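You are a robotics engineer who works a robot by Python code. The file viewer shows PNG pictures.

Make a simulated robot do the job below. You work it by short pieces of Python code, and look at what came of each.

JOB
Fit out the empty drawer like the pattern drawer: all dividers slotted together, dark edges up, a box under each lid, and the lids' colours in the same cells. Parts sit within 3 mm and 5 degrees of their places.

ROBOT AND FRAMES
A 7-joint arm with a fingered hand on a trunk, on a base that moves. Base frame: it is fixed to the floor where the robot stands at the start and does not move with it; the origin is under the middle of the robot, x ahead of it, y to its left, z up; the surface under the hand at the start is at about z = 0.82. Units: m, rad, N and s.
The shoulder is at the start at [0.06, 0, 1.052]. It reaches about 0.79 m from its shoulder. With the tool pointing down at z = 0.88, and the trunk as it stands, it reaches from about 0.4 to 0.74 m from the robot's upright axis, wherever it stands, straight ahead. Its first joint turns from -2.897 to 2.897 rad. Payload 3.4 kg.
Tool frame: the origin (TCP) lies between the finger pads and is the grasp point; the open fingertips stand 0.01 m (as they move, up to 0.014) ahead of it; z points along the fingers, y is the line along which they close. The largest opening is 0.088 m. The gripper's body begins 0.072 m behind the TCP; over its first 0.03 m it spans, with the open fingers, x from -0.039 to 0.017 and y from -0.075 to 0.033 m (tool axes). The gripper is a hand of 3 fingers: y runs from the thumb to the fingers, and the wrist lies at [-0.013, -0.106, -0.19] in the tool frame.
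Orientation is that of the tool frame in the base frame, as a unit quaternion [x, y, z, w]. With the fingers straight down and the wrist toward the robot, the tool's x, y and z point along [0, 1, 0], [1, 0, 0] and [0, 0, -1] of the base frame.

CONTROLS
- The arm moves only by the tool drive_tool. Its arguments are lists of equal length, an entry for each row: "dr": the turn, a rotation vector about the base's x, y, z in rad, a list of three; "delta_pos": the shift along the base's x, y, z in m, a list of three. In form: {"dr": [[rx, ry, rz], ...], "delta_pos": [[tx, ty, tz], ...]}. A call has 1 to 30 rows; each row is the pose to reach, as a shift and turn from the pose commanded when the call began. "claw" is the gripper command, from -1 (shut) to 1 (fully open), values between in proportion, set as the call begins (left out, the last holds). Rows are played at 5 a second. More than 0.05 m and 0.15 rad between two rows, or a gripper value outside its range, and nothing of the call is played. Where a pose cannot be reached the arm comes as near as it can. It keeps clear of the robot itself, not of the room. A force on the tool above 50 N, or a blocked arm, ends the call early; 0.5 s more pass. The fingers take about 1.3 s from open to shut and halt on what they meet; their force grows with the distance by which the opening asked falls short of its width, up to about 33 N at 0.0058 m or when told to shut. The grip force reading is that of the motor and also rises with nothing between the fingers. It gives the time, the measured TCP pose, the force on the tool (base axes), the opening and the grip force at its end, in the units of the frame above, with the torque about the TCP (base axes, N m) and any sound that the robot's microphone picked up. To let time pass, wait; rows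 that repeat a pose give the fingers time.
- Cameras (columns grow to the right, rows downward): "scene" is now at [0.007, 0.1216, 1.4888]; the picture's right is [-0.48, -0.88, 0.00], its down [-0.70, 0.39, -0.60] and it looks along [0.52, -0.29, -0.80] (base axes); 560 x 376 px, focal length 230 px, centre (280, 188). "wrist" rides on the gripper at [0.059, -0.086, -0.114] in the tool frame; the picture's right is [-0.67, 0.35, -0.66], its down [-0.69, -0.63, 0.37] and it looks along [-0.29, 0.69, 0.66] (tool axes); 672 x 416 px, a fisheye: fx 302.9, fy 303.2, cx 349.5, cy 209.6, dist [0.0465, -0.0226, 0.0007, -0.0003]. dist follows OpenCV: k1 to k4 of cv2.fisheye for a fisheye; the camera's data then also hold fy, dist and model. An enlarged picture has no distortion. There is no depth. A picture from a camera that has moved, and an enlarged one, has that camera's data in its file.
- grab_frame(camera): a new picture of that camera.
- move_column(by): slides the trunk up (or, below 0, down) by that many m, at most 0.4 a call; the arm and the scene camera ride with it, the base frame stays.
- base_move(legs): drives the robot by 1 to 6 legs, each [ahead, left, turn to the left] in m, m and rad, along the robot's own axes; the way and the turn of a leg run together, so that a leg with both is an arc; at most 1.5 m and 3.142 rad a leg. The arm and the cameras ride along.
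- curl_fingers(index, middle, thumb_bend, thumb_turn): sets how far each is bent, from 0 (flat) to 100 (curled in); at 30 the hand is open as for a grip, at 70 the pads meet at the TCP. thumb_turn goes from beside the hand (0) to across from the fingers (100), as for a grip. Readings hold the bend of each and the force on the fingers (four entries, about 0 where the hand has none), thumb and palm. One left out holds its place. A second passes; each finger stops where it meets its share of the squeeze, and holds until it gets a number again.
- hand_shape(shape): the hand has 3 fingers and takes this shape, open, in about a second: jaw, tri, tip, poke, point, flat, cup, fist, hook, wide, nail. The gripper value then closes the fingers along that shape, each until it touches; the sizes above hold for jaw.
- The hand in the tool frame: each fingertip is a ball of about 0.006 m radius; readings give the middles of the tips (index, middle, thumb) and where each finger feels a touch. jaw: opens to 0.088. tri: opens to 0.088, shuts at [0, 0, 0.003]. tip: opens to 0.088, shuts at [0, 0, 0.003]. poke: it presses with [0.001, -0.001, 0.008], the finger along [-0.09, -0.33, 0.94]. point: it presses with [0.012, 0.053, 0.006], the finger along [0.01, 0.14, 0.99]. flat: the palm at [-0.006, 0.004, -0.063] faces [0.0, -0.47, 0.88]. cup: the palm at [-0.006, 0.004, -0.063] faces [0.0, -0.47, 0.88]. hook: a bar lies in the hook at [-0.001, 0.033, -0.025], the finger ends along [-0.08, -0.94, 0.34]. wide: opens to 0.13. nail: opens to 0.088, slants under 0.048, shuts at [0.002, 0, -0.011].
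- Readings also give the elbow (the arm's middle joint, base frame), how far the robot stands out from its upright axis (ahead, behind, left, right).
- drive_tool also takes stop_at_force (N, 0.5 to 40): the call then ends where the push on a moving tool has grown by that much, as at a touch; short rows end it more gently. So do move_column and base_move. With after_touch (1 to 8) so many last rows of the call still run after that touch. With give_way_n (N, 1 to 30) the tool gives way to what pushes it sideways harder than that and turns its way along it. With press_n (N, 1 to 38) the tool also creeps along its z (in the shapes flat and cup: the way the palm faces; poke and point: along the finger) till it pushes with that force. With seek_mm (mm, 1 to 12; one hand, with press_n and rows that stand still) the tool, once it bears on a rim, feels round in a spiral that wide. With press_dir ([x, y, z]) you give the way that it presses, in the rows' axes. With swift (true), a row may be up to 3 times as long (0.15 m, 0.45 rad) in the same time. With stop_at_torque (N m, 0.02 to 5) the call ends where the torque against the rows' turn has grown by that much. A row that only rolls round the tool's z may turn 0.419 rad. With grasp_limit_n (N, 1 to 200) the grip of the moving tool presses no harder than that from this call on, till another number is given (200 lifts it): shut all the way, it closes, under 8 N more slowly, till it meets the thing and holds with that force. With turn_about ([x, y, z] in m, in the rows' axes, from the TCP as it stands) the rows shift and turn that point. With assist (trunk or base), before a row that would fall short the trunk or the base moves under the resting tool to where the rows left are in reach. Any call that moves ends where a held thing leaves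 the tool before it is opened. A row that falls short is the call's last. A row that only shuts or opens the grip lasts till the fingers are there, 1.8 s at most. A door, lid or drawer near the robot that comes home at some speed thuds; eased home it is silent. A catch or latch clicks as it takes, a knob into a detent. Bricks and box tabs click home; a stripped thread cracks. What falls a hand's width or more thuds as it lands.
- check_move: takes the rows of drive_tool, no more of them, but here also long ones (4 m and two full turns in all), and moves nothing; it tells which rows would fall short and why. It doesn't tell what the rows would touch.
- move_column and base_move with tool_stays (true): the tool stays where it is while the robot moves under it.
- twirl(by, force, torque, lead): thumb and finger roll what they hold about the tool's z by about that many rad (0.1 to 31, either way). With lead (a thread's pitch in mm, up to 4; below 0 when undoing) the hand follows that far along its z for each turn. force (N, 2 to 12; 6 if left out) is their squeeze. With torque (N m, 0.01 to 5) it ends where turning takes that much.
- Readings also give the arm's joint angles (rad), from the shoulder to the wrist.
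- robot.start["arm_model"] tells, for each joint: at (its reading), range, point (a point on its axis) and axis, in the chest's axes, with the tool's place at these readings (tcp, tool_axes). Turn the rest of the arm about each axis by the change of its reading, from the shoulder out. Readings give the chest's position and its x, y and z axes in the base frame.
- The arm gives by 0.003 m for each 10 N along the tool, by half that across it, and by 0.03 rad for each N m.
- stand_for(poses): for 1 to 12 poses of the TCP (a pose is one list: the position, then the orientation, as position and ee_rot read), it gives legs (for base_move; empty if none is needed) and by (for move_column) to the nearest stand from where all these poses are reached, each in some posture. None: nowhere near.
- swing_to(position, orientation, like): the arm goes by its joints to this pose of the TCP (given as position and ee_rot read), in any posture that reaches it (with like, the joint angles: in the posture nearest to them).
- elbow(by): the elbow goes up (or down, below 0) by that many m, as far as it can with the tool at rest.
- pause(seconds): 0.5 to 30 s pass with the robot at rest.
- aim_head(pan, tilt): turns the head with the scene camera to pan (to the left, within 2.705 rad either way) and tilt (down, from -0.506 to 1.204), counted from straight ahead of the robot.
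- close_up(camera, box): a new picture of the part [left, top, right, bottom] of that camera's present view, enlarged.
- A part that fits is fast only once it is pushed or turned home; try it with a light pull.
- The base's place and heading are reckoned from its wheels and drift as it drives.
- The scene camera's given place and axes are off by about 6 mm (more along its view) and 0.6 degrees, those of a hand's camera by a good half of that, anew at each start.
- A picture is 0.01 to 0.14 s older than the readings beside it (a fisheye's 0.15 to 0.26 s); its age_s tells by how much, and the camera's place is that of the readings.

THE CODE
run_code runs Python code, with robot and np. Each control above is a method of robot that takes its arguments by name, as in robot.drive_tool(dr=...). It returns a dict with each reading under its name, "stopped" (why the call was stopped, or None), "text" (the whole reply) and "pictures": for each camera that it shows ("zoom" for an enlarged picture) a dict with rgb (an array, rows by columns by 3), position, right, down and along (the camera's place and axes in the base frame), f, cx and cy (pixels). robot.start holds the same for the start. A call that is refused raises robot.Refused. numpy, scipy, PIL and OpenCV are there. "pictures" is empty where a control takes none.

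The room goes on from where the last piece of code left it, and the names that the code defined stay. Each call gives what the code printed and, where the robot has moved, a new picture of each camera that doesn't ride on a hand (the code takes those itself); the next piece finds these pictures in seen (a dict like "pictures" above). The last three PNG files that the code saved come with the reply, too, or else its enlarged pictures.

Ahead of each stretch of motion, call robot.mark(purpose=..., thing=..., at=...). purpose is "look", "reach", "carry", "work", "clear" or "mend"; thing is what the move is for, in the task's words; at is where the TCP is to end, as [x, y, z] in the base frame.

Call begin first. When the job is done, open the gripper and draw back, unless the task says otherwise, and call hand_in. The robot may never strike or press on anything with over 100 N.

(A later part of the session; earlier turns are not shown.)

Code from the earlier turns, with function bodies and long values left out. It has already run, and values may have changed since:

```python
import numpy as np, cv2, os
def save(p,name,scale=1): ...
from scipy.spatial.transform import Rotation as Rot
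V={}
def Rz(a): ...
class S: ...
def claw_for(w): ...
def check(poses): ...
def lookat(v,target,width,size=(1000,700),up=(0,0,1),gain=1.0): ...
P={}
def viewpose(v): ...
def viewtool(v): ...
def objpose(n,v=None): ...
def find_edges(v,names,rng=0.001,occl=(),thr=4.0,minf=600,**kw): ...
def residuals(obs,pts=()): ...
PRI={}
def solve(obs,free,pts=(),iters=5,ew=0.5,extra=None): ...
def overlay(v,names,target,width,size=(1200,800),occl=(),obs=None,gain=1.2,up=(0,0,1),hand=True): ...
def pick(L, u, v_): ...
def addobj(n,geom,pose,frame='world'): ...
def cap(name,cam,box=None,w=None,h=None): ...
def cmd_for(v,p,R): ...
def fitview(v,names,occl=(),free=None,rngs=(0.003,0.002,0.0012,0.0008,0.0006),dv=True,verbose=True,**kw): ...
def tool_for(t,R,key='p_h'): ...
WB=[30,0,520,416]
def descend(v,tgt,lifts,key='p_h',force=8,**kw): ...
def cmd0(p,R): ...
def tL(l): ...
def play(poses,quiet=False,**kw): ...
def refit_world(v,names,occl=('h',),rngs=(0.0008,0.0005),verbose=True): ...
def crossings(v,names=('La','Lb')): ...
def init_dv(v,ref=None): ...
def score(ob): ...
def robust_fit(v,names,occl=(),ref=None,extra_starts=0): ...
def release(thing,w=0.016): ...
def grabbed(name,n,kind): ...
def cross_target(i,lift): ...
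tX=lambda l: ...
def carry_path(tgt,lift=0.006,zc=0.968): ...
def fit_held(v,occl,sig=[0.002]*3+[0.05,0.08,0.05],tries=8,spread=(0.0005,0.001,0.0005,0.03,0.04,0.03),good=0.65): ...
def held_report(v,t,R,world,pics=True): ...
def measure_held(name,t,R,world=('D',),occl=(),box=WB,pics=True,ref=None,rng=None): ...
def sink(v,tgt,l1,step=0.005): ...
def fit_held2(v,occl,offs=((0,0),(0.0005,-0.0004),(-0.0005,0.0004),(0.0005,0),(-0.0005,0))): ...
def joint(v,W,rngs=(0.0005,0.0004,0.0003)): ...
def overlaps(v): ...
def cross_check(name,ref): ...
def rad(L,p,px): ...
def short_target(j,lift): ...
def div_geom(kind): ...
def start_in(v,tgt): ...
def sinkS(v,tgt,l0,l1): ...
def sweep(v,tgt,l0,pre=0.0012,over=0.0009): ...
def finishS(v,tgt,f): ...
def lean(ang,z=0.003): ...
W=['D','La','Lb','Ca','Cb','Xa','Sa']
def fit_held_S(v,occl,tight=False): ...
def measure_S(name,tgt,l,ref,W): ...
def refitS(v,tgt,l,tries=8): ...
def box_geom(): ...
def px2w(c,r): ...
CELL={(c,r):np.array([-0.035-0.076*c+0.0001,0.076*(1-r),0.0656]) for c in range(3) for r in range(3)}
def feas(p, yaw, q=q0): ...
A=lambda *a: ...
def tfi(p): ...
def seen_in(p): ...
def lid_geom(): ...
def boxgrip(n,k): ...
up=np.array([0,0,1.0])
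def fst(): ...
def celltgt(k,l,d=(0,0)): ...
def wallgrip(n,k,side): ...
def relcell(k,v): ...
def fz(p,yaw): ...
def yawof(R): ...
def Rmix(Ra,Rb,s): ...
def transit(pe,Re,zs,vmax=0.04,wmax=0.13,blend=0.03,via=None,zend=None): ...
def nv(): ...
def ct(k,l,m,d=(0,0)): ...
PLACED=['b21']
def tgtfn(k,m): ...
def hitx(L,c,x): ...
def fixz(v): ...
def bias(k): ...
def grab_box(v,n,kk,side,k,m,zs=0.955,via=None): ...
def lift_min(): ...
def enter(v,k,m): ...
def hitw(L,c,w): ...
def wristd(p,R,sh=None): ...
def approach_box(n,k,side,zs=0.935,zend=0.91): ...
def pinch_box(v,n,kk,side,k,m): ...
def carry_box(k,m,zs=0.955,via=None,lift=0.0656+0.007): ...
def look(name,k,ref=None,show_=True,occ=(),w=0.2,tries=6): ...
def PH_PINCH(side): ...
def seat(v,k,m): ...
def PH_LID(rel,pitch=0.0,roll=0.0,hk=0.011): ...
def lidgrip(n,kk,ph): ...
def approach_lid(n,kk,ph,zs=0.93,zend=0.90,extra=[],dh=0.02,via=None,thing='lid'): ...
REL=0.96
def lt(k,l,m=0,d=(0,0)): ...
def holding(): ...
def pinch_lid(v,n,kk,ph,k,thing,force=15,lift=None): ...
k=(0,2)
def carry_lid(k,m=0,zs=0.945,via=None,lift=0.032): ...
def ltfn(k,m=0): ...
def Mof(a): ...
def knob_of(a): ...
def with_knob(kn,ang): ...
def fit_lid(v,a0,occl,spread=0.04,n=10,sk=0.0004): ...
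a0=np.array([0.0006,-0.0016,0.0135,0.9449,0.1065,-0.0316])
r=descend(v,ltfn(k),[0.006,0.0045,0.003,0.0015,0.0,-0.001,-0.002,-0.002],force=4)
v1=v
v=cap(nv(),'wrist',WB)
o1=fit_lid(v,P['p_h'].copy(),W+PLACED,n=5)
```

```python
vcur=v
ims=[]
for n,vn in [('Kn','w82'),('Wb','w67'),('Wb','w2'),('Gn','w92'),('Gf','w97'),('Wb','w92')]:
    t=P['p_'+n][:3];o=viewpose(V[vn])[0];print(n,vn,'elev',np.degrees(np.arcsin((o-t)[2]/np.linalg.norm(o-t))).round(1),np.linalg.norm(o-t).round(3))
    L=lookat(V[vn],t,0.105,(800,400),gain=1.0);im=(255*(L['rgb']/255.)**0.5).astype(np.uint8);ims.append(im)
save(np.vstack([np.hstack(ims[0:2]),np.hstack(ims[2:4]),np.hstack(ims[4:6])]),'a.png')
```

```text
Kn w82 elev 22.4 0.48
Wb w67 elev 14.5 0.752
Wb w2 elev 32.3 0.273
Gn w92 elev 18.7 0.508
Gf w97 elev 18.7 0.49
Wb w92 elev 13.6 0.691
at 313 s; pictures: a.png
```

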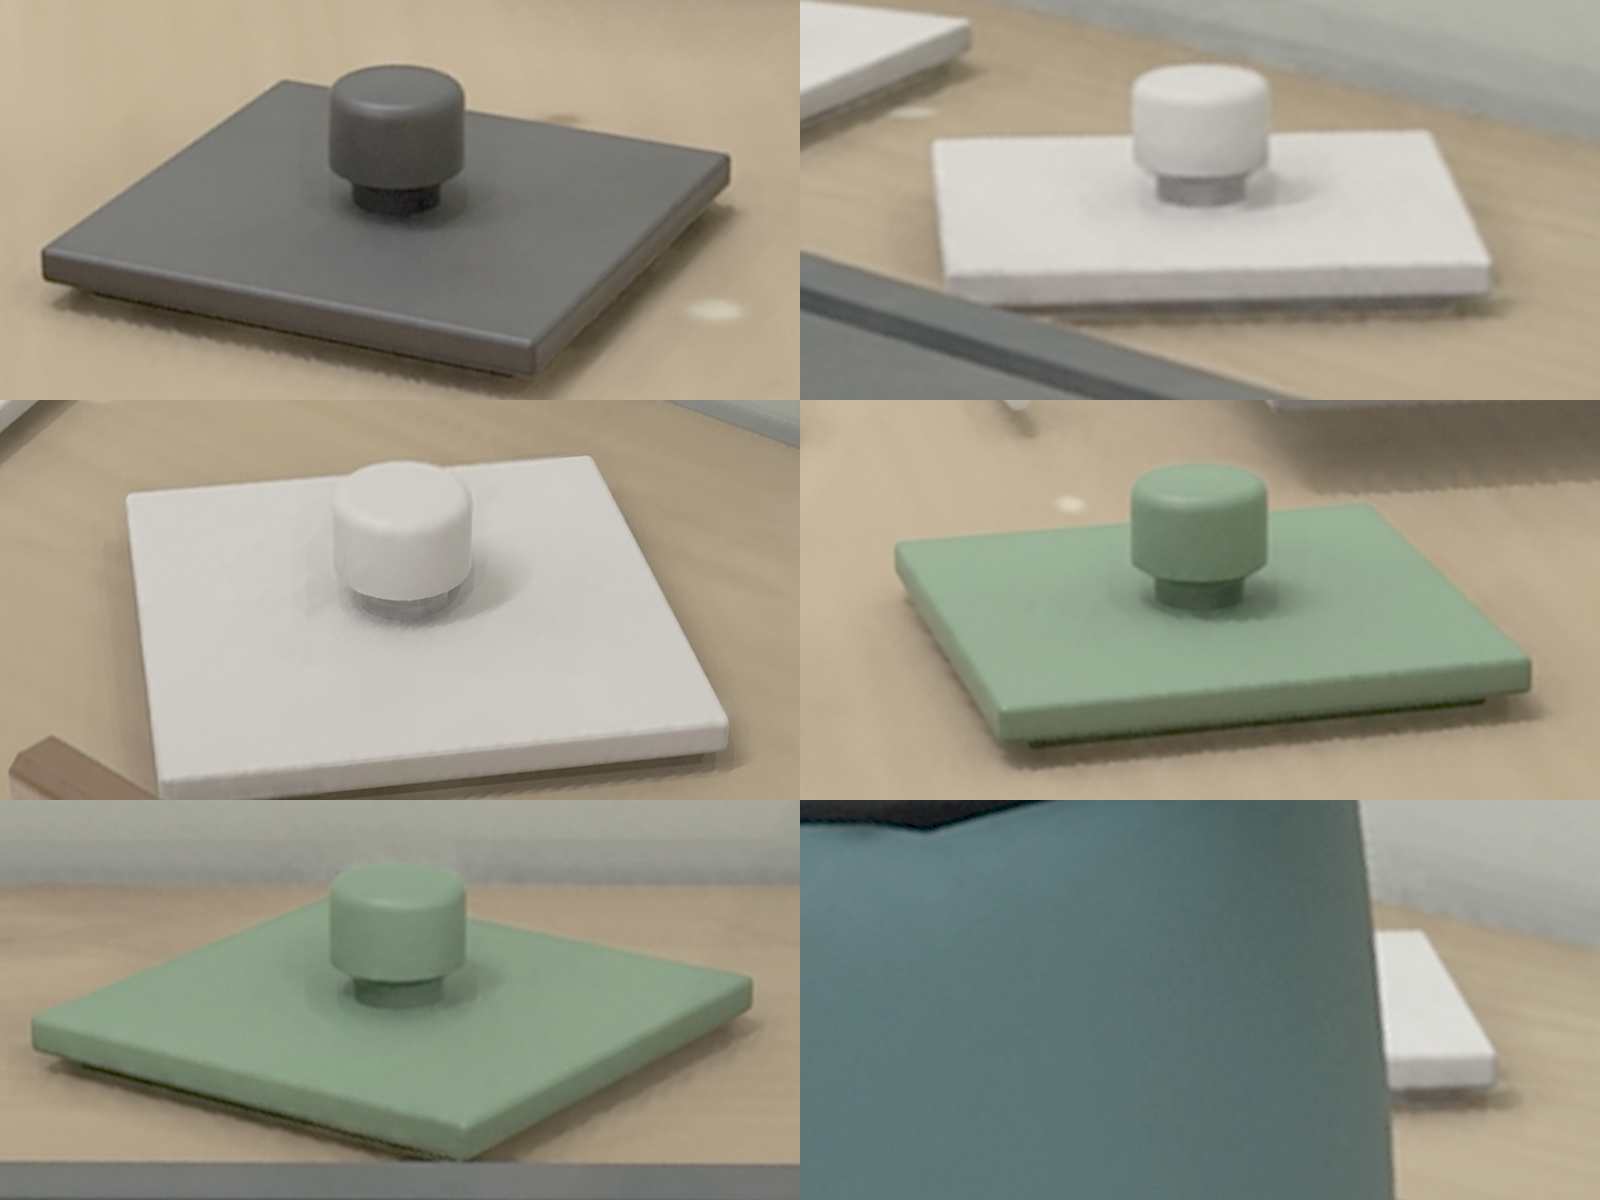

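```python
P['lid'][:]=[0.0341,0.0043,0.009,0.0056,0.0175]
RD=objpose('D')[1];p0=S.p.copy();R0_=S.R.copy()
piv=p0+R0_@knob_of(P['p_h']);dR=Rot.from_rotvec(RD[:,0]*0.03).as_matrix();R1=dR@R0_;p1=piv+dR@(p0-piv)
ps=[(p1+RD@d,R1) for d in ([0,-0.0012,0.0],[0,-0.0018,0.0008],[0,-0.0016,0.002],[0,-0.0012,0.003],[0,-0.0012,0.0035],[0,-0.0012,0.0035],[0,-0.0012,0.0035])]
r=play(ps,stop_at_force=6);fst();print(r['text'][-80:])
def look_lid(k,ref,w=0.12):
    v=cap(nv(),'wrist',WB);ob=robust_fit(v,W,occl=['h']+PLACED,ref=ref)
    o1=fit_lid(v,P['p_h'].copy(),W+PLACED,n=5);print('rel',relcell(k,v),'off',viewtool(v)[0]-S.p)
    save(overlay(v,['h'],celltgt(k,0.05)[0],w,(1300,1000),obs=o1,occl=W+PLACED,gain=1.8),'a.png');return v
v=look_lid(k,vcur)
```

```text
time_s 314.6 | position [0.2839, -0.1857, 0.8907] | ee_rot [0.472, 0.881, 0.019, 0.017] | contact_force [-1.2, 0.1, 2.3] | wrist_torque [0.0, 0.0, -0.02] | opening 0.0119 | grasp_force 15.5 | finger forces [9.3, 6.9, 0.0, 0.1, 14.3, 0.0] | joint angles [0.646, 0.183, -0.456, 2.33, 0.969, 1.009, -2.386] | stopped None
{'touch': [[0.0047, 0.008, 0.0028], [-0.0068, 0.0071, 0.0039], [0.0, -0.0082, 0.0019]], 'finger forces': [9.3, 6.9, 0.0, 0.1, 14.3, 0.0], 'opening': 0.0119, 'grasp_force': 15.5, 'mean force': [-0.79, -0.2, 3.22], 'fingertips': [[0.0056, 0.0101, 0.0027], [-0.0095, 0.0096, 0.003], [-0.0004, -0.012, 0.0027]]}
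8], [0.0, 1.0, -0.0002], [-0.0008, 0.0002, 1.0]]
head pan, tilt: [-0.501, 0.932]
   start 313 0.395 [ 0.0016 -0.0028  0.0022 -0.001   0.     -0.0004]
   start 314 0.396 [ 0.0016 -0.0029  0.0022 -0.001   0.     -0.0005]
   start 314 0.397 [ 0.0016 -0.0029  0.0022 -0.001   0.     -0.0005]
    28.8 [-0.0006 -0.0015  0.0131  0.9328  0.0424 -0.0288]
    27.5 [-0.0008 -0.0014  0.0131  0.9346  0.0282 -0.0315]
    27.5 [-0.0008 -0.0014  0.0131  0.9346  0.0281 -0.0316]
    27.5 [-0.0008 -0.0014  0.0131  0.9346  0.0282 -0.0316]
rel [  0.1647  -0.7939 -44.3047   0.0013   0.0076  -0.0067] off [0.0034 0.0013 0.0001]
at 315 s; pictures: scene, a.png
```

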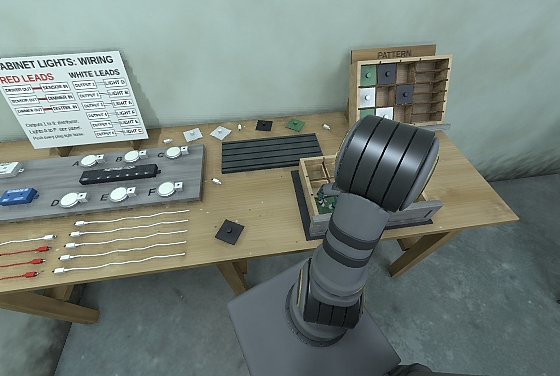

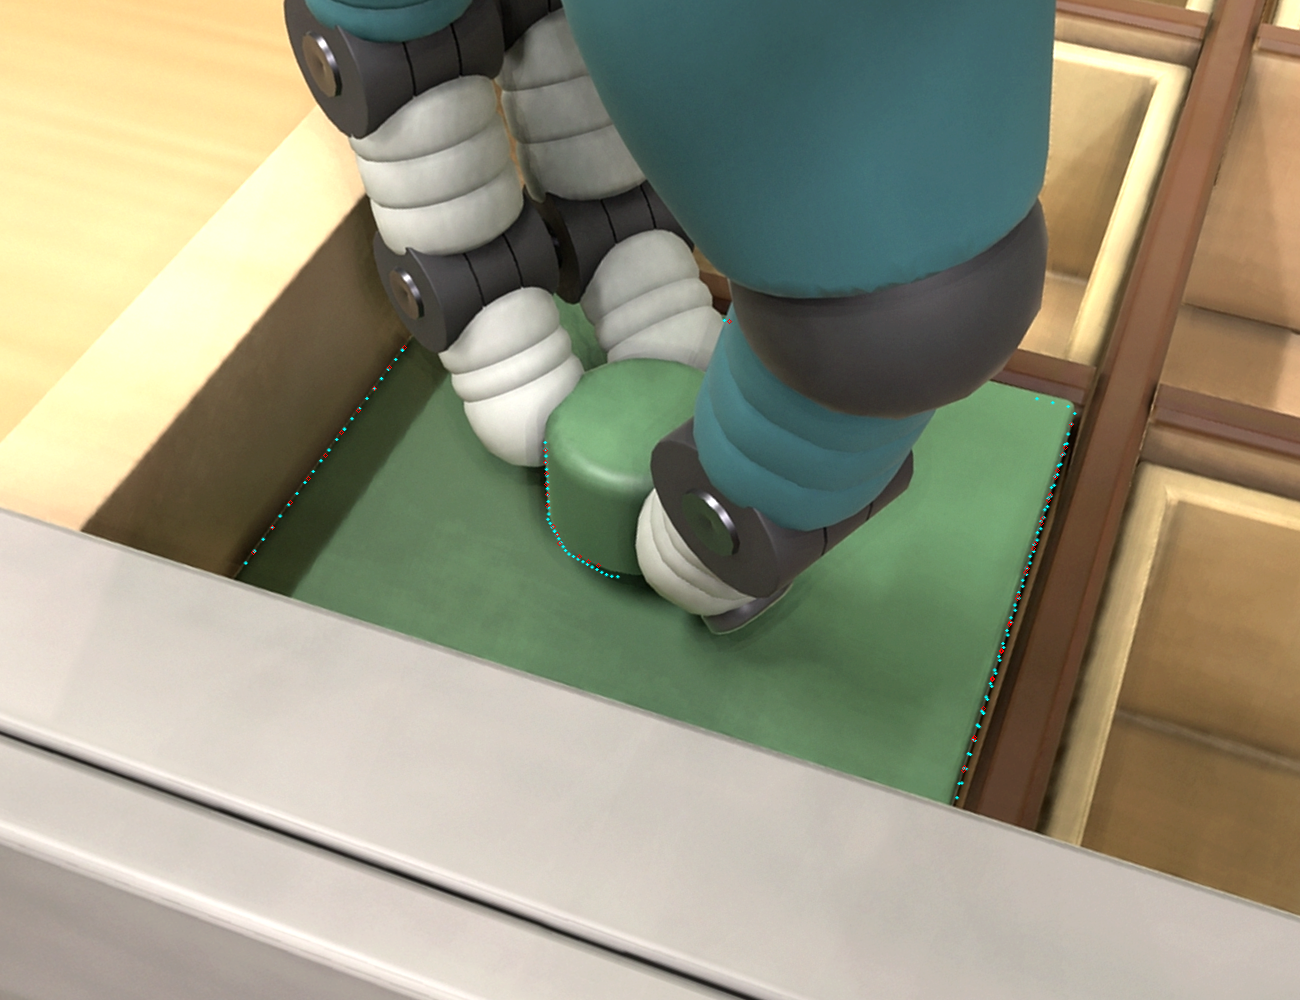

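```python
def release_lid(v,k,thing):
    robot.mark(purpose='clear',thing=thing,at=[float(x) for x in S.p+up*0.025])
    r=play([(S.p,S.R),(S.p+up*0.001,S.R),(S.p+up*0.011,S.R),(S.p+up*0.022,S.R),(S.p+up*0.025,S.R)],claw=claw_for(0.025),quiet=True);print(r['text'][-40:],r['contact_force'])
    v2=cap(nv(),'wrist',WB);n='l%d%d'%k
    addobj(n,lid_geom,[*(CELL[k]-[0,0,0.0443]),0,0,0],'D');PLACED.append(n)
    ob=robust_fit(v2,W,occl=PLACED)
    o1=fitview(v2,[n],occl=W,free={'p_'+n:[0.001,0.001,0.002,0.02,0.02,0.02]},dv=False,rngs=(0.001,0.0008,0.0006),thr=2.5);print((P['p_'+n][:3]-CELL[k])*1000)
    save(overlay(v2,[n],celltgt(k,0.045)[0],0.14,(1100,900),obs=o1,occl=W,gain=1.6),'b.png');return v2
v=release_lid(v,k,'green lid')
ph=PH_LID(REL,0.03)
v=approach_lid('Kn',1,ph,zs=0.932,zend=0.92,extra=[],thing='dark lid')
```

```text
2, 1.0]]
head pan, tilt: [-0.501, 0.932] [0.5, 0.1, -0.4]
   start 282 0.374 [ 0.0003 -0.0005  0.0008 -0.0003 -0.0023 -0.0027]
   start 288 0.503 [ 0.0003 -0.0035  0.001  -0.0017 -0.0019 -0.0032]
   start 288 0.504 [ 0.0003 -0.0035  0.001  -0.0017 -0.0019 -0.0032]
w105 (74, 0.44048179414833194, 0.9594594594594594) {'l02': 74}
p_l02      [-0.0348 -0.0762  0.0209 -0.0105 -0.0006  0.0083] +- [0.0001 0.0002 0.0003 0.0037 0.0052 0.0059]
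[  0.1053  -0.1566 -44.7312]
13 yaw 1.6452154614061056 wrist 0.33642797332967667 every row is in reach
fingertips at the last pose, as now bent (base frame): [[0.369, 0.128, 0.879], [0.384, 0.129, 0.878], [0.377, 0.091, 0.879]]
time_s 319.8 | position [0.376, 0.1116, 0.8614] | ee_rot [-0.038, 0.999, 0.015, -0.001] | contact_force [-0.5, -0.3, 0.1] | wrist_torque [-0.04, -0.01, -0.01] | opening 0.0314 | grasp_force 0.0 | finger forces [0.1, 0.0, 0.0, 0.0, 0.0, 0.1] | joint angles [0.084, 0.38, 0.089, 2.14, 0.867, 0.902, -2.3] | stopped None
   start 60 0.466 [ 0.0009 -0.0021  0.0006 -0.0012  0.0007  0.0014]
   start 60 0.466 [ 0.0009 -0.0021  0.0006 -0.0012  0.0007  0.0014]
   start 60 0.466 [ 0.0009 -0.0021  0.0006 -0.0012  0.0007  0.0014]
w106 (120, 0.4365557638159747, 1.0) {'Kn': 120}
p_Kn       [ 0.3762  0.1092  0.8284 -0.886   0.0004 -0.0008] +- [0.0009 0.0009 0.0002 0.0036 0.0019 0.0019]
dv_w106    [ 0.001  -0.0017  0.0003 -0.001   0.0006  0.0014] +- [0.0026 0.0025 0.0029 0.001  0.0009 0.0004]
off [ 0.004   0.0023 -0.0002] [-0.001  -0.0032  0.0332  2.531  -0.0278 -0.0172]
at 320 s; pictures: scene, b.png, a.png
```

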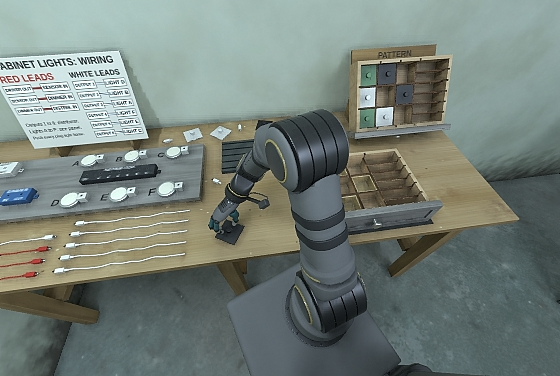

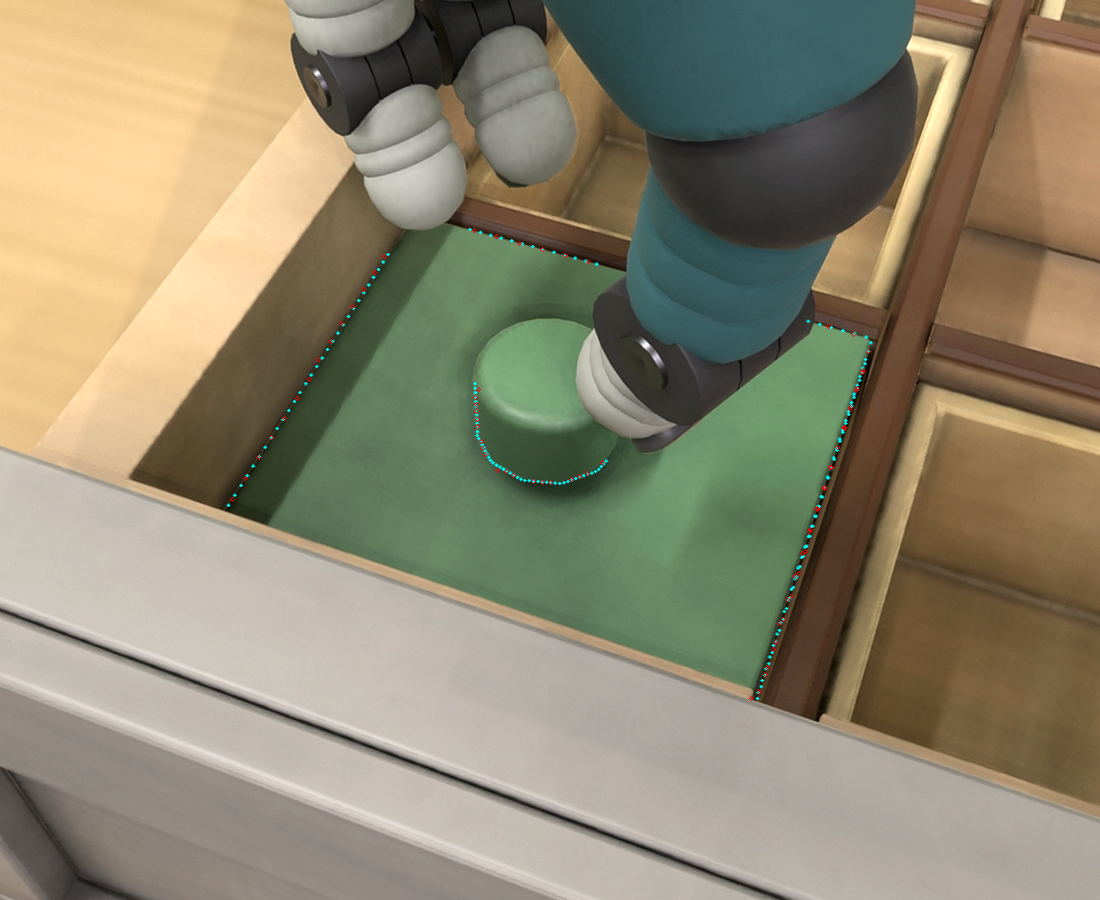

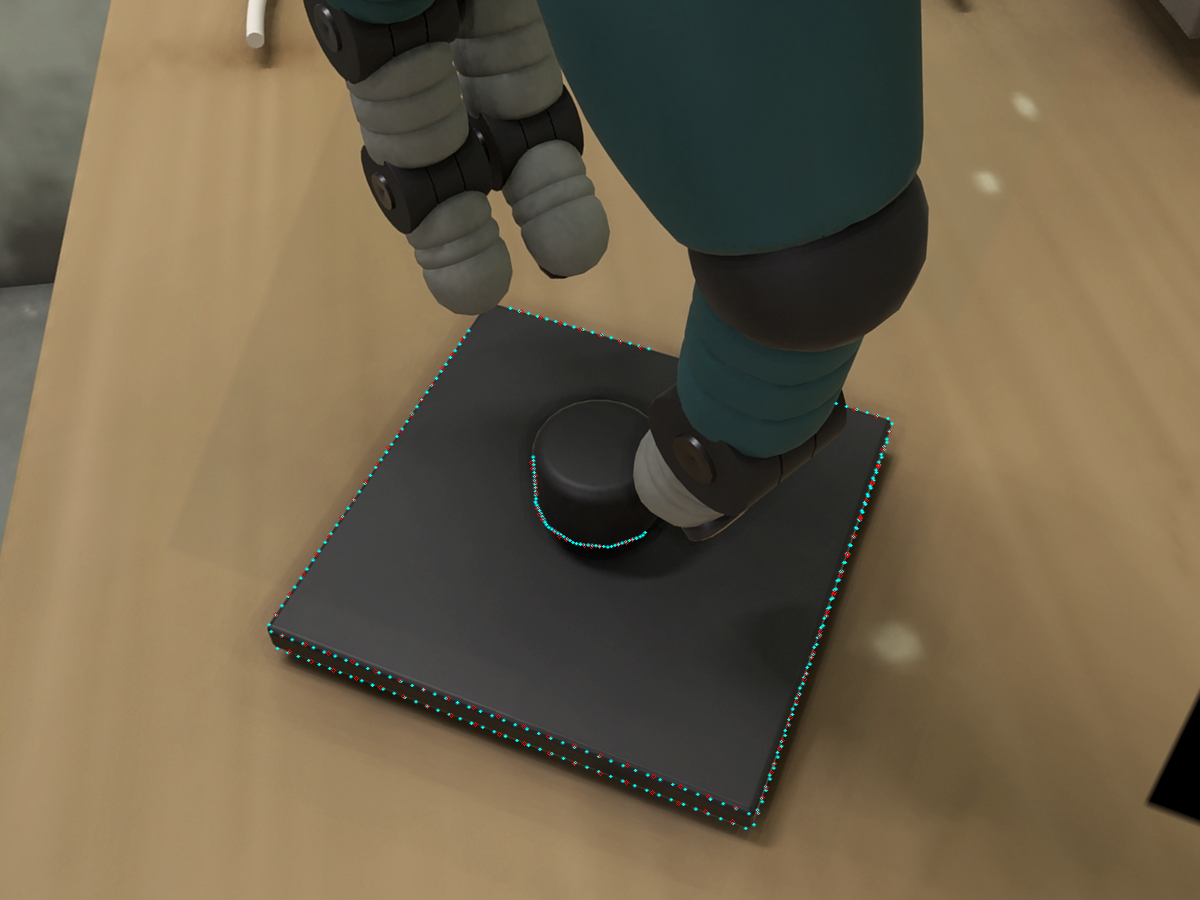

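```python
LZ=0.0444
def boxoff(k): return 0.7*(P['p_b%d%d'%k][:2]-CELL[k][:2])
def ltfn(k,m=0,d0=(0,0)):
    b=bias(k);return lambda l:lt(k,l,m,b*np.clip((l-0.008)/0.012,0,1)+boxoff(k)+np.array(d0))
def carry_lid(k,m=0,zs=0.945,via=None,lift=0.032,b=None):
    ph_,Rh=cmd0(*tool_for(*lt(k,lift,m,bias(k) if b is None else b)))
    ps=transit(ph_+up*0.003,Rh,zs,vmax=0.035,wmax=0.11,blend=0.025,via=via)+[(ph_,Rh)]
    c=check(ps)
    if not c.startswith('every'): print(c);return None
    r=play(ps+[ps[-1]]*2);fst()
    if not holding(): print('LOST');return None
    v=cap(nv(),'wrist',WB);ob=robust_fit(v,W,occl=['h']+PLACED)
    o1=fit_lid(v,P['p_h'].copy(),W+PLACED,n=8,spread=0.05);print('rel',relcell(k,v),'off',viewtool(v)[0]-S.p)
    save(overlay(v,['h']+W,celltgt(k,0.05)[0],0.17,(1300,1000),obs=o1+ob,occl=PLACED,gain=1.6),'a.png');return v
k=(2,1)
v=pinch_lid(v,'Kn',1,ph,k,'dark lid',force=20)
if v is not None: v=carry_lid(k,0,zs=0.94,lift=0.013)
```

```text
corr [-0.0004 -0.002  -0.0194]
{'touch': [[0.0028, 0.0078, 0.003], [-0.0067, 0.0063, 0.0046], [-0.0006, -0.0089, 0.0021]], 'finger forces': [8.4, 5.5, 0.0, 0.0, 12.2, 0.0], 'opening': 0.0104, 'grasp_force': 14.4, 'mean force': [-0.08, 0.0, 0.0], 'fingertips': [[0.004, 0.0103, 0.0024], [-0.0101, 0.0082, 0.0028], [0.0015, -0.0125, 0.0016]]}
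{'touch': [[0.0035, 0.0071, 0.0027], [-0.0069, 0.0064, 0.003], [-0.0008, -0.0087, 0.0021]], 'finger forces': [8.3, 5.2, 0.1, 0.0, 11.9, 0.0], 'opening': 0.011, 'grasp_force': 13.9, 'mean force': None, 'fingertips': [[0.004, 0.0103, 0.0024], [-0.0101, 0.0082, 0.0028], [0.0015, -0.0125, 0.0016]]}
held 7 56 103 0.38 [-0.0012 -0.001   0.0127  0.9775  0.0192 -0.0232]
nominal [-0.0015 -0.0005  0.0138  0.96    0.0172 -0.0246]
time_s 328.5 | position [0.3036, -0.3528, 0.901] | ee_rot [0.452, 0.892, 0.011, 0.007] | contact_force [0.7, 0.0, -0.6] | wrist_torque [-0.01, 0.0, -0.01] | opening 0.0106 | grasp_force 14.0 | finger forces [7.7, 6.3, 0.1, 0.0, 12.6, 0.1] | joint angles [0.871, 0.691, -0.457, 1.539, 0.937, 1.382, -2.292] | stopped None
{'touch': [[0.0047, 0.007, 0.003], [-0.0065, 0.0059, 0.0038], [-0.0003, -0.0097, 0.0021]], 'finger forces': [7.7, 6.3, 0.1, 0.0, 12.6, 0.1], 'opening': 0.0106, 'grasp_force': 14.0, 'mean force': [0.1, 0.14, -0.51], 'fingertips': [[0.0061, 0.0103, 0.0026], [-0.0091, 0.008, 0.0033], [0.0009, -0.0121, 0.0014]]}
   start 606 0.622 [ 0.0004 -0.0006 -0.0008 -0.0003 -0.0014  0.0002]
   start 597 0.62 [ 0.0004 -0.0006 -0.0008 -0.0003 -0.0014  0.0002]
   start 597 0.618 [ 0.0004 -0.0006 -0.0008 -0.0003 -0.0014  0.0002]
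    36.2 [-0.0009 -0.0025  0.0127  0.9732  0.0951 -0.1229]
    21.4 [-0.0007 -0.0008  0.0129  0.9693  0.0173 -0.0019]
    20.7 [-0.0005 -0.0012  0.0128  1.0331  0.0466 -0.0184]
    19.0 [-0.0001 -0.0026  0.0125  0.9507  0.1258 -0.0751]
rel [ -1.0103  -1.4278 -55.9283   0.0778  -0.1017  -0.0114] off [ 0.003   0.0005 -0.001 ]
at 329 s; pictures: scene, a.png
```

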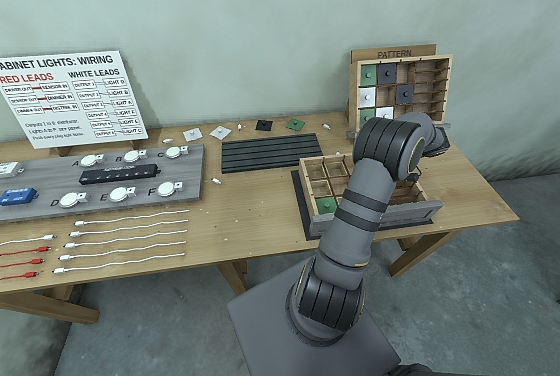

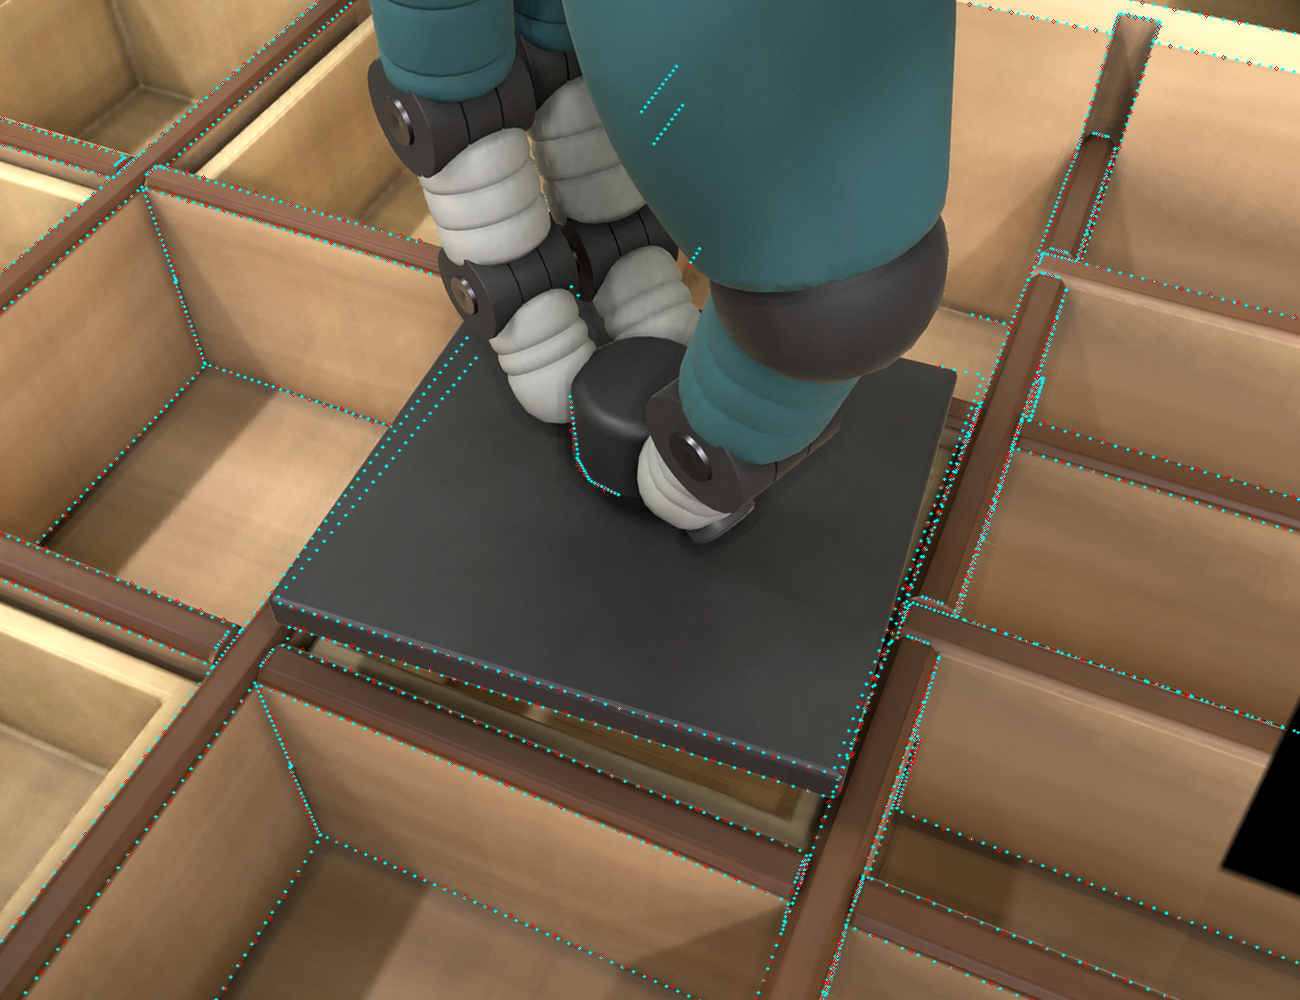

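```python
L=lookat(v,celltgt(k,0.05)[0],0.17,(1300,1000))
def lid_from_corners(v,L,cs,occl):
    a_=0.034;kn=knob_of(P['p_h'])
    pts=[(v,'h',lambda c=c:[c[0]*a_,c[1]*a_,0.0003],pick(L,*A(*px)),0.0004) for c,px in cs]
    print(solve([],{'p_h':[0.003]*3+[0.2]*3},pts,iters=8,extra=lambda:(knob_of(P['p_h'])-kn)/0.001),P['p_h'])
    return fit_lid(v,P['p_h'].copy(),occl,n=3,spread=0.01,sk=0.0006)
o1=lid_from_corners(v,L,[((1,-1),(273,597)),((-1,-1),(843,777)),((-1,1),(957,373))],W+PLACED)
ob=robust_fit(v,W,occl=['h']+PLACED)
print('rel',relcell(k,v),knob_of(P['p_h']))
save(overlay(v,['h']+W,celltgt(k,0.05)[0],0.15,(1300,1000),obs=o1+ob,occl=PLACED,gain=1.6),'a.png')
```

```text
(9, 0.08958242574800407, 1.0) [-0.0006 -0.0012  0.0128  0.9124  0.0764 -0.0193]
    68.7 [-0.0005 -0.0011  0.0128  0.9071  0.0736 -0.0088]
    68.7 [-0.0005 -0.0011  0.0128  0.9071  0.0737 -0.0088]
    68.7 [-0.0005 -0.0011  0.0128  0.9071  0.0736 -0.0088]
   start 600 0.628 [ 0.0004 -0.0006 -0.0008 -0.0003 -0.0014  0.0002]
   start 601 0.613 [ 0.0004 -0.0005 -0.0007 -0.0003 -0.0014  0.0002]
   start 599 0.615 [ 0.0004 -0.0006 -0.0008 -0.0003 -0.0014  0.0002]
rel [  0.3724  -1.0157 -55.8771   0.0559   0.0094  -0.0782] [-0.0011 -0.0005  0.0019]
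at 329 s; pictures: a.png
```

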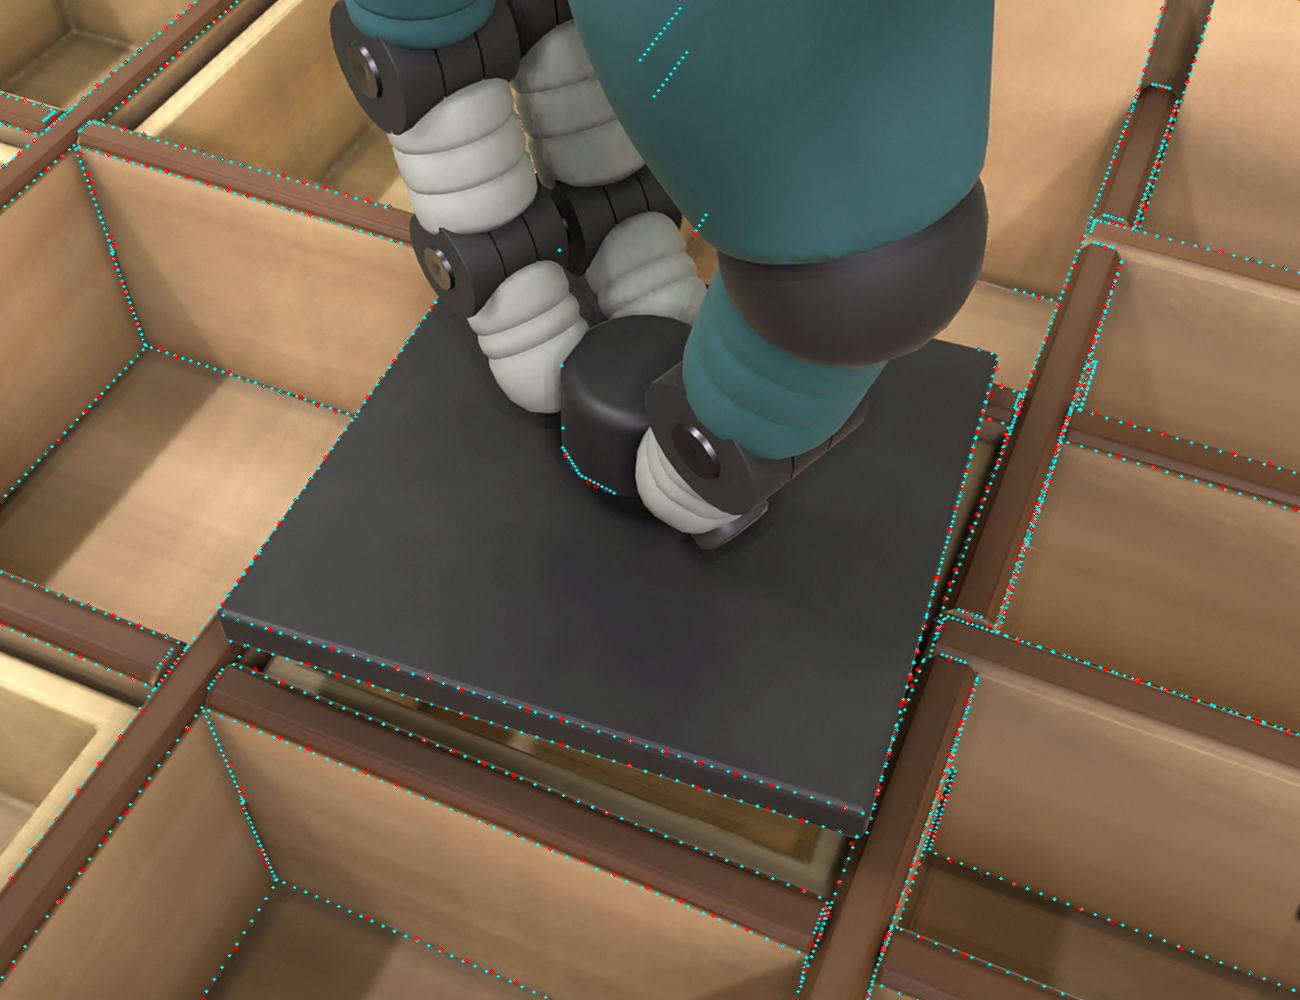

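```python
def fit_lid(v,a0,occl,spread=0.04,n=10,sk=0.0004,sy=0.5):
    kn=knob_of(a0);rs=np.random.RandomState(0);res=[]
    for i in range(n):
        P['p_h'][:]=with_knob(kn,a0[3:]+(rs.randn(3)*spread*[sy,1,1] if i else 0));PRI['p_h']=a0.copy()
        for rng in ((0.003,0.002) if i%2 else ())+(0.0012,0.0008,0.0005):
            ob=find_edges(v,['h'],rng,occl,thr=2.5);solve(ob,{'p_h':[0.003]*3+[0.08]*3},iters=3,extra=lambda:(knob_of(P['p_h'])-kn)/sk)
        res.append((score(ob),P['p_h'].copy(),ob))
    PRI.pop('p_h');res.sort(key=lambda x:-x[0])
    for s,a,o in res[:3]: print('   ',round(s,1),len(residuals(o)),a)
    P['p_h'][:]=res[0][1];return res[0][2]
def lower_lid(v,k,ls,m=0):
    l0=-relcell(k,v)[2]/1000-LZ
    pt,Rt=tool_for(*ltfn(k,m)(l0-0.001));pc,Rc_=cmd_for(v,pt,Rt)
    ang=Rot.from_matrix(Rc_@S.R.T).magnitude();ps=[]
    if ang>0.05: ps.append(((S.p+pc)/2,Rmix(S.R,Rc_,0.5)))
    ps.append((pc,Rc_))
    for l in ls: ps.append(cmd_for(v,*tool_for(*ltfn(k,m)(l))))
    r=play(ps,stop_at_force=4);return look_lid(k,v,w=0.14)
v=lower_lid(v,k,[0.008,0.0055,0.0055,0.0055])
```

```text
time_s 329.9 | position [0.3043, -0.3536, 0.8951] | ee_rot [0.486, 0.873, 0.01, 0.036] | contact_force [-0.2, 0.7, 0.4] | wrist_torque [0.02, 0.01, -0.03] | opening 0.0106 | grasp_force 14.7 | finger forces [7.7, 6.5, 0.1, 0.1, 12.5, 0.1] | joint angles [0.881, 0.651, -0.449, 1.632, 1.007, 1.3, -2.332] | stopped None
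   start 755 0.502 [-0.0007 -0.0007  0.0011  0.0002 -0.0001  0.0003]
   start 759 0.495 [-0.0008 -0.0007  0.0011  0.0002 -0.      0.0003]
   start 759 0.495 [-0.0008 -0.0007  0.0011  0.0002 -0.      0.0003]
    80.1 98 [-0.0004 -0.001   0.0127  0.9078  0.074  -0.0093]
    49.4 78 [-0.0015 -0.0025  0.0128  0.9122  0.0781 -0.0224]
    33.3 78 [ 0.0001 -0.0012  0.0125  0.8997  0.0917  0.0085]
rel [  1.6737   0.5495 -50.3847  -0.0006   0.0016   0.0025] off [ 0.004   0.0016 -0.0007]
at 330 s; pictures: scene, a.png
```

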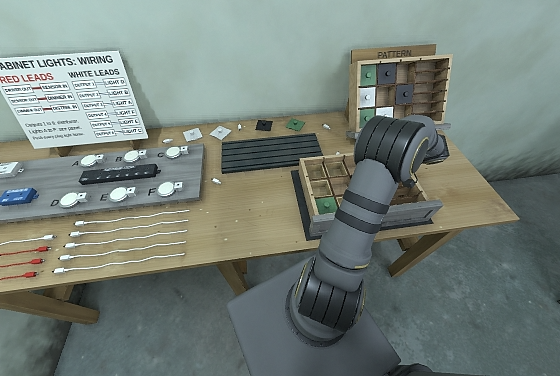

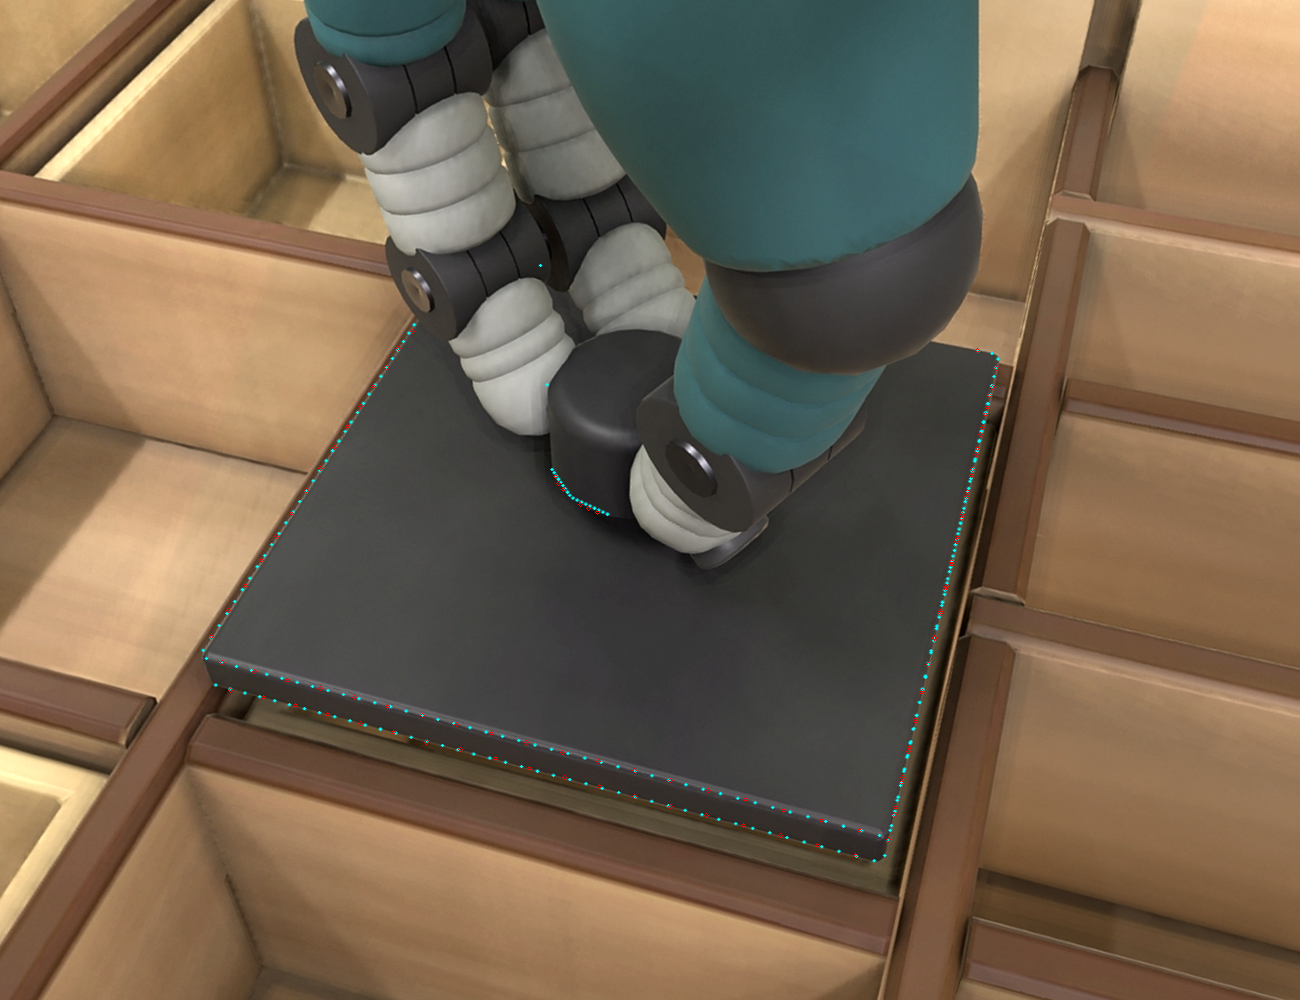

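```python
def seat_lid(v,k,m=0,d0=(0,0),w=0.14):
    r=descend(v,ltfn(k,m,d0),[0.005,0.004,0.0028,0.0014,0.0,-0.001,-0.0013,-0.0013,-0.0013],force=5);fst()
    v=look_lid(k,v,w=w);a=relcell(k,v)
    return v,(abs(a[2]+44.4)<0.9 and np.abs(a[3:5]).max()<0.025)
v,ok=seat_lid(v,k);print(ok)
```

```text
time_s 331.9 | position [0.3035, -0.3543, 0.8899] | ee_rot [0.486, 0.873, 0.01, 0.036] | contact_force [0.2, -0.6, 2.2] | wrist_torque [0.01, 0.01, -0.03] | opening 0.0106 | grasp_force 20.0 | finger forces [10.9, 9.8, 0.0, 0.1, 17.2, 0.0] | joint angles [0.888, 0.665, -0.445, 1.632, 1.012, 1.292, -2.344] | stopped None
{'touch': [[0.0052, 0.0073, 0.0023], [-0.0057, 0.0062, 0.0038], [0.0005, -0.0091, 0.0022]], 'finger forces': [10.9, 9.8, 0.0, 0.1, 17.2, 0.0], 'opening': 0.0106, 'grasp_force': 20.0, 'mean force': [0.4, -1.43, 2.19], 'fingertips': [[0.0061, 0.0103, 0.0026], [-0.009, 0.0085, 0.0032], [0.0009, -0.0121, 0.0014]]}
   start 667 0.602 [ 0.     -0.0009  0.001   0.0005 -0.0007  0.0003]
   start 667 0.604 [ 0.     -0.0009  0.001   0.0005 -0.0007  0.0003]
   start 666 0.604 [ 0.     -0.0009  0.001   0.0005 -0.0007  0.0003]
    44.5 80 [-0.     -0.0019  0.0124  0.9185  0.1182 -0.0196]
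    37.0 74 [-0.     -0.0021  0.0124  0.9306  0.1236 -0.0392]
    33.3 78 [-0.0007 -0.0014  0.0128  0.9157  0.0049 -0.0242]
rel [  0.1208  -0.6725 -44.2664   0.0425  -0.0081   0.0132] off [0.0041 0.0018 0.0003]
False
at 332 s; pictures: scene, a.png
```

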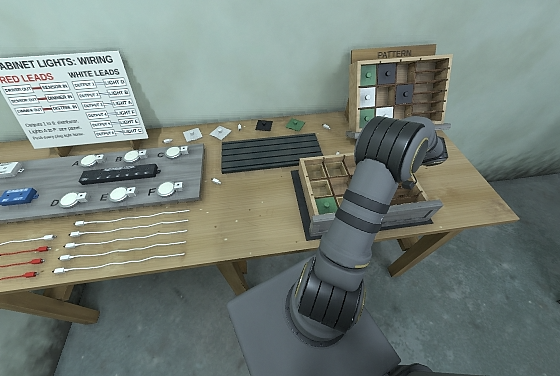

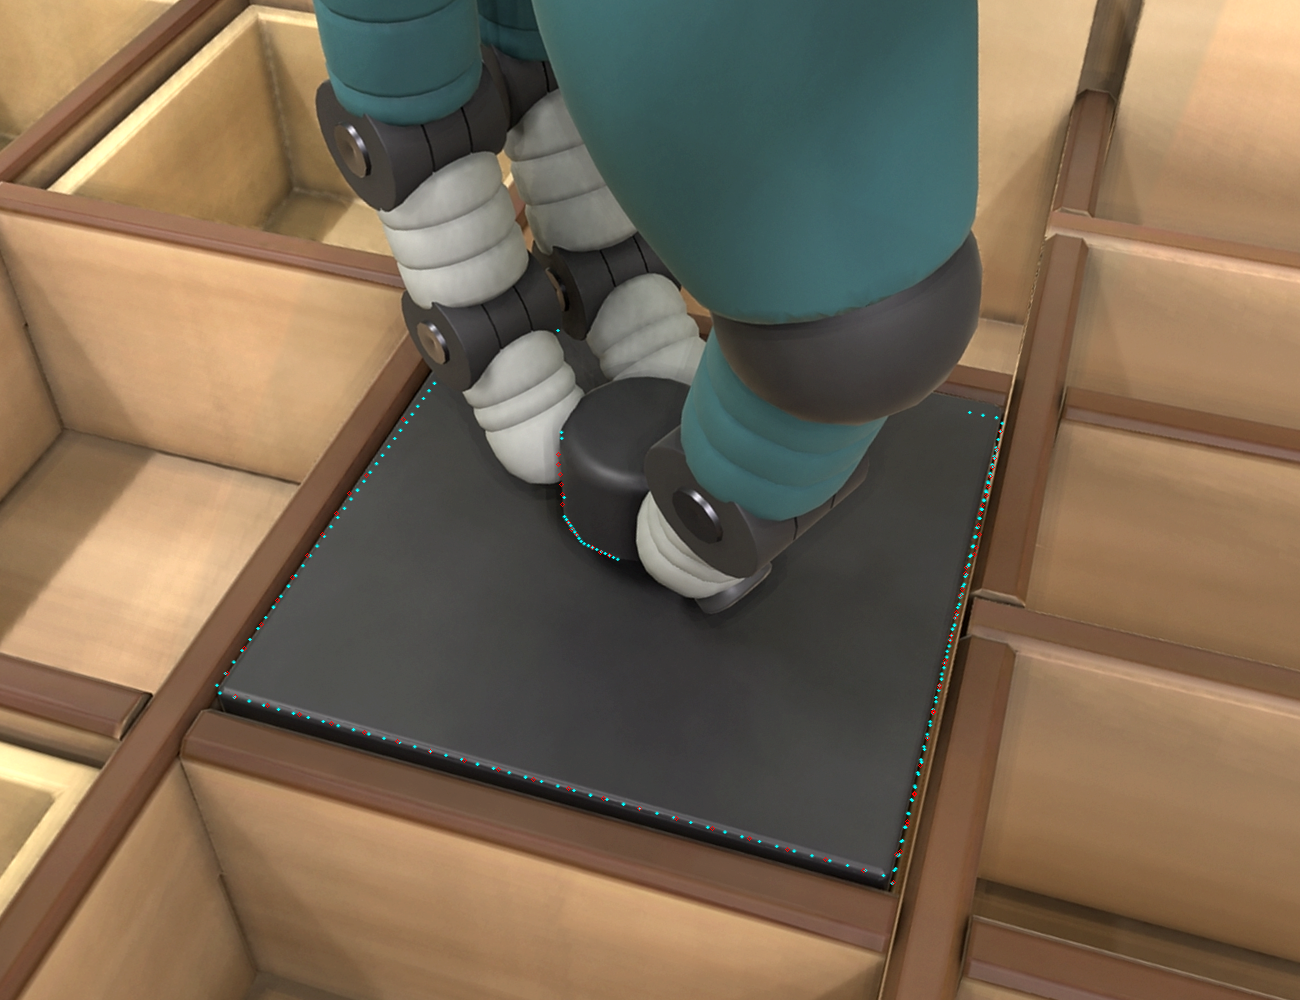

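```python
L=lookat(v,celltgt(k,0.05)[0],0.14,(1300,1000))
P['p_h'][:]=[-0.0004,-0.001,0.0127,0.9078,0.074,-0.0093];print('if unslipped',relcell(k,v))
a_=0.0339
pts=[(v,'h',lambda c=c:[c[0]*a_,c[1]*a_,0.0003],pick(L,*A(*px)),0.0003) for c,px in [((1,-1),(220,687)),((-1,-1),(888,871)),((-1,1),(1000,402))]]
kn=knob_of(P['p_h']);print(solve([],{'p_h':[0.003]*3+[0.2]*3},pts,iters=8,extra=lambda:(knob_of(P['p_h'])-kn)/0.0005),P['p_h'],relcell(k,v))
t,R=objpose('D')
ims=[overlay(v,['h']+W,t+R@(CELL[k]+[c[0]*0.034,c[1]*0.034,-0.045]),0.03,(600,600),occl=PLACED,gain=2.2)['rgb'] for c in [(1,-1),(-1,-1),(-1,1)]]
ims2=[lookat(v,t+R@(CELL[k]+[c[0]*0.034,c[1]*0.034,-0.045]),0.03,(600,600),gain=2.2)['rgb'] for c in [(1,-1),(-1,-1),(-1,1)]]
save(np.vstack([np.hstack(ims),np.hstack(ims2)]),'a.png')
```

```text
if unslipped [  0.5942   0.19   -44.0729  -0.0018   0.0011   0.0024]
(9, 0.4183086215883623, 0.8888888888888888) [-0.0006 -0.0009  0.0125  0.9143  0.075  -0.0259] [  0.5278   0.3594 -44.2867  -0.0007  -0.015    0.0095]
at 332 s; pictures: a.png
```

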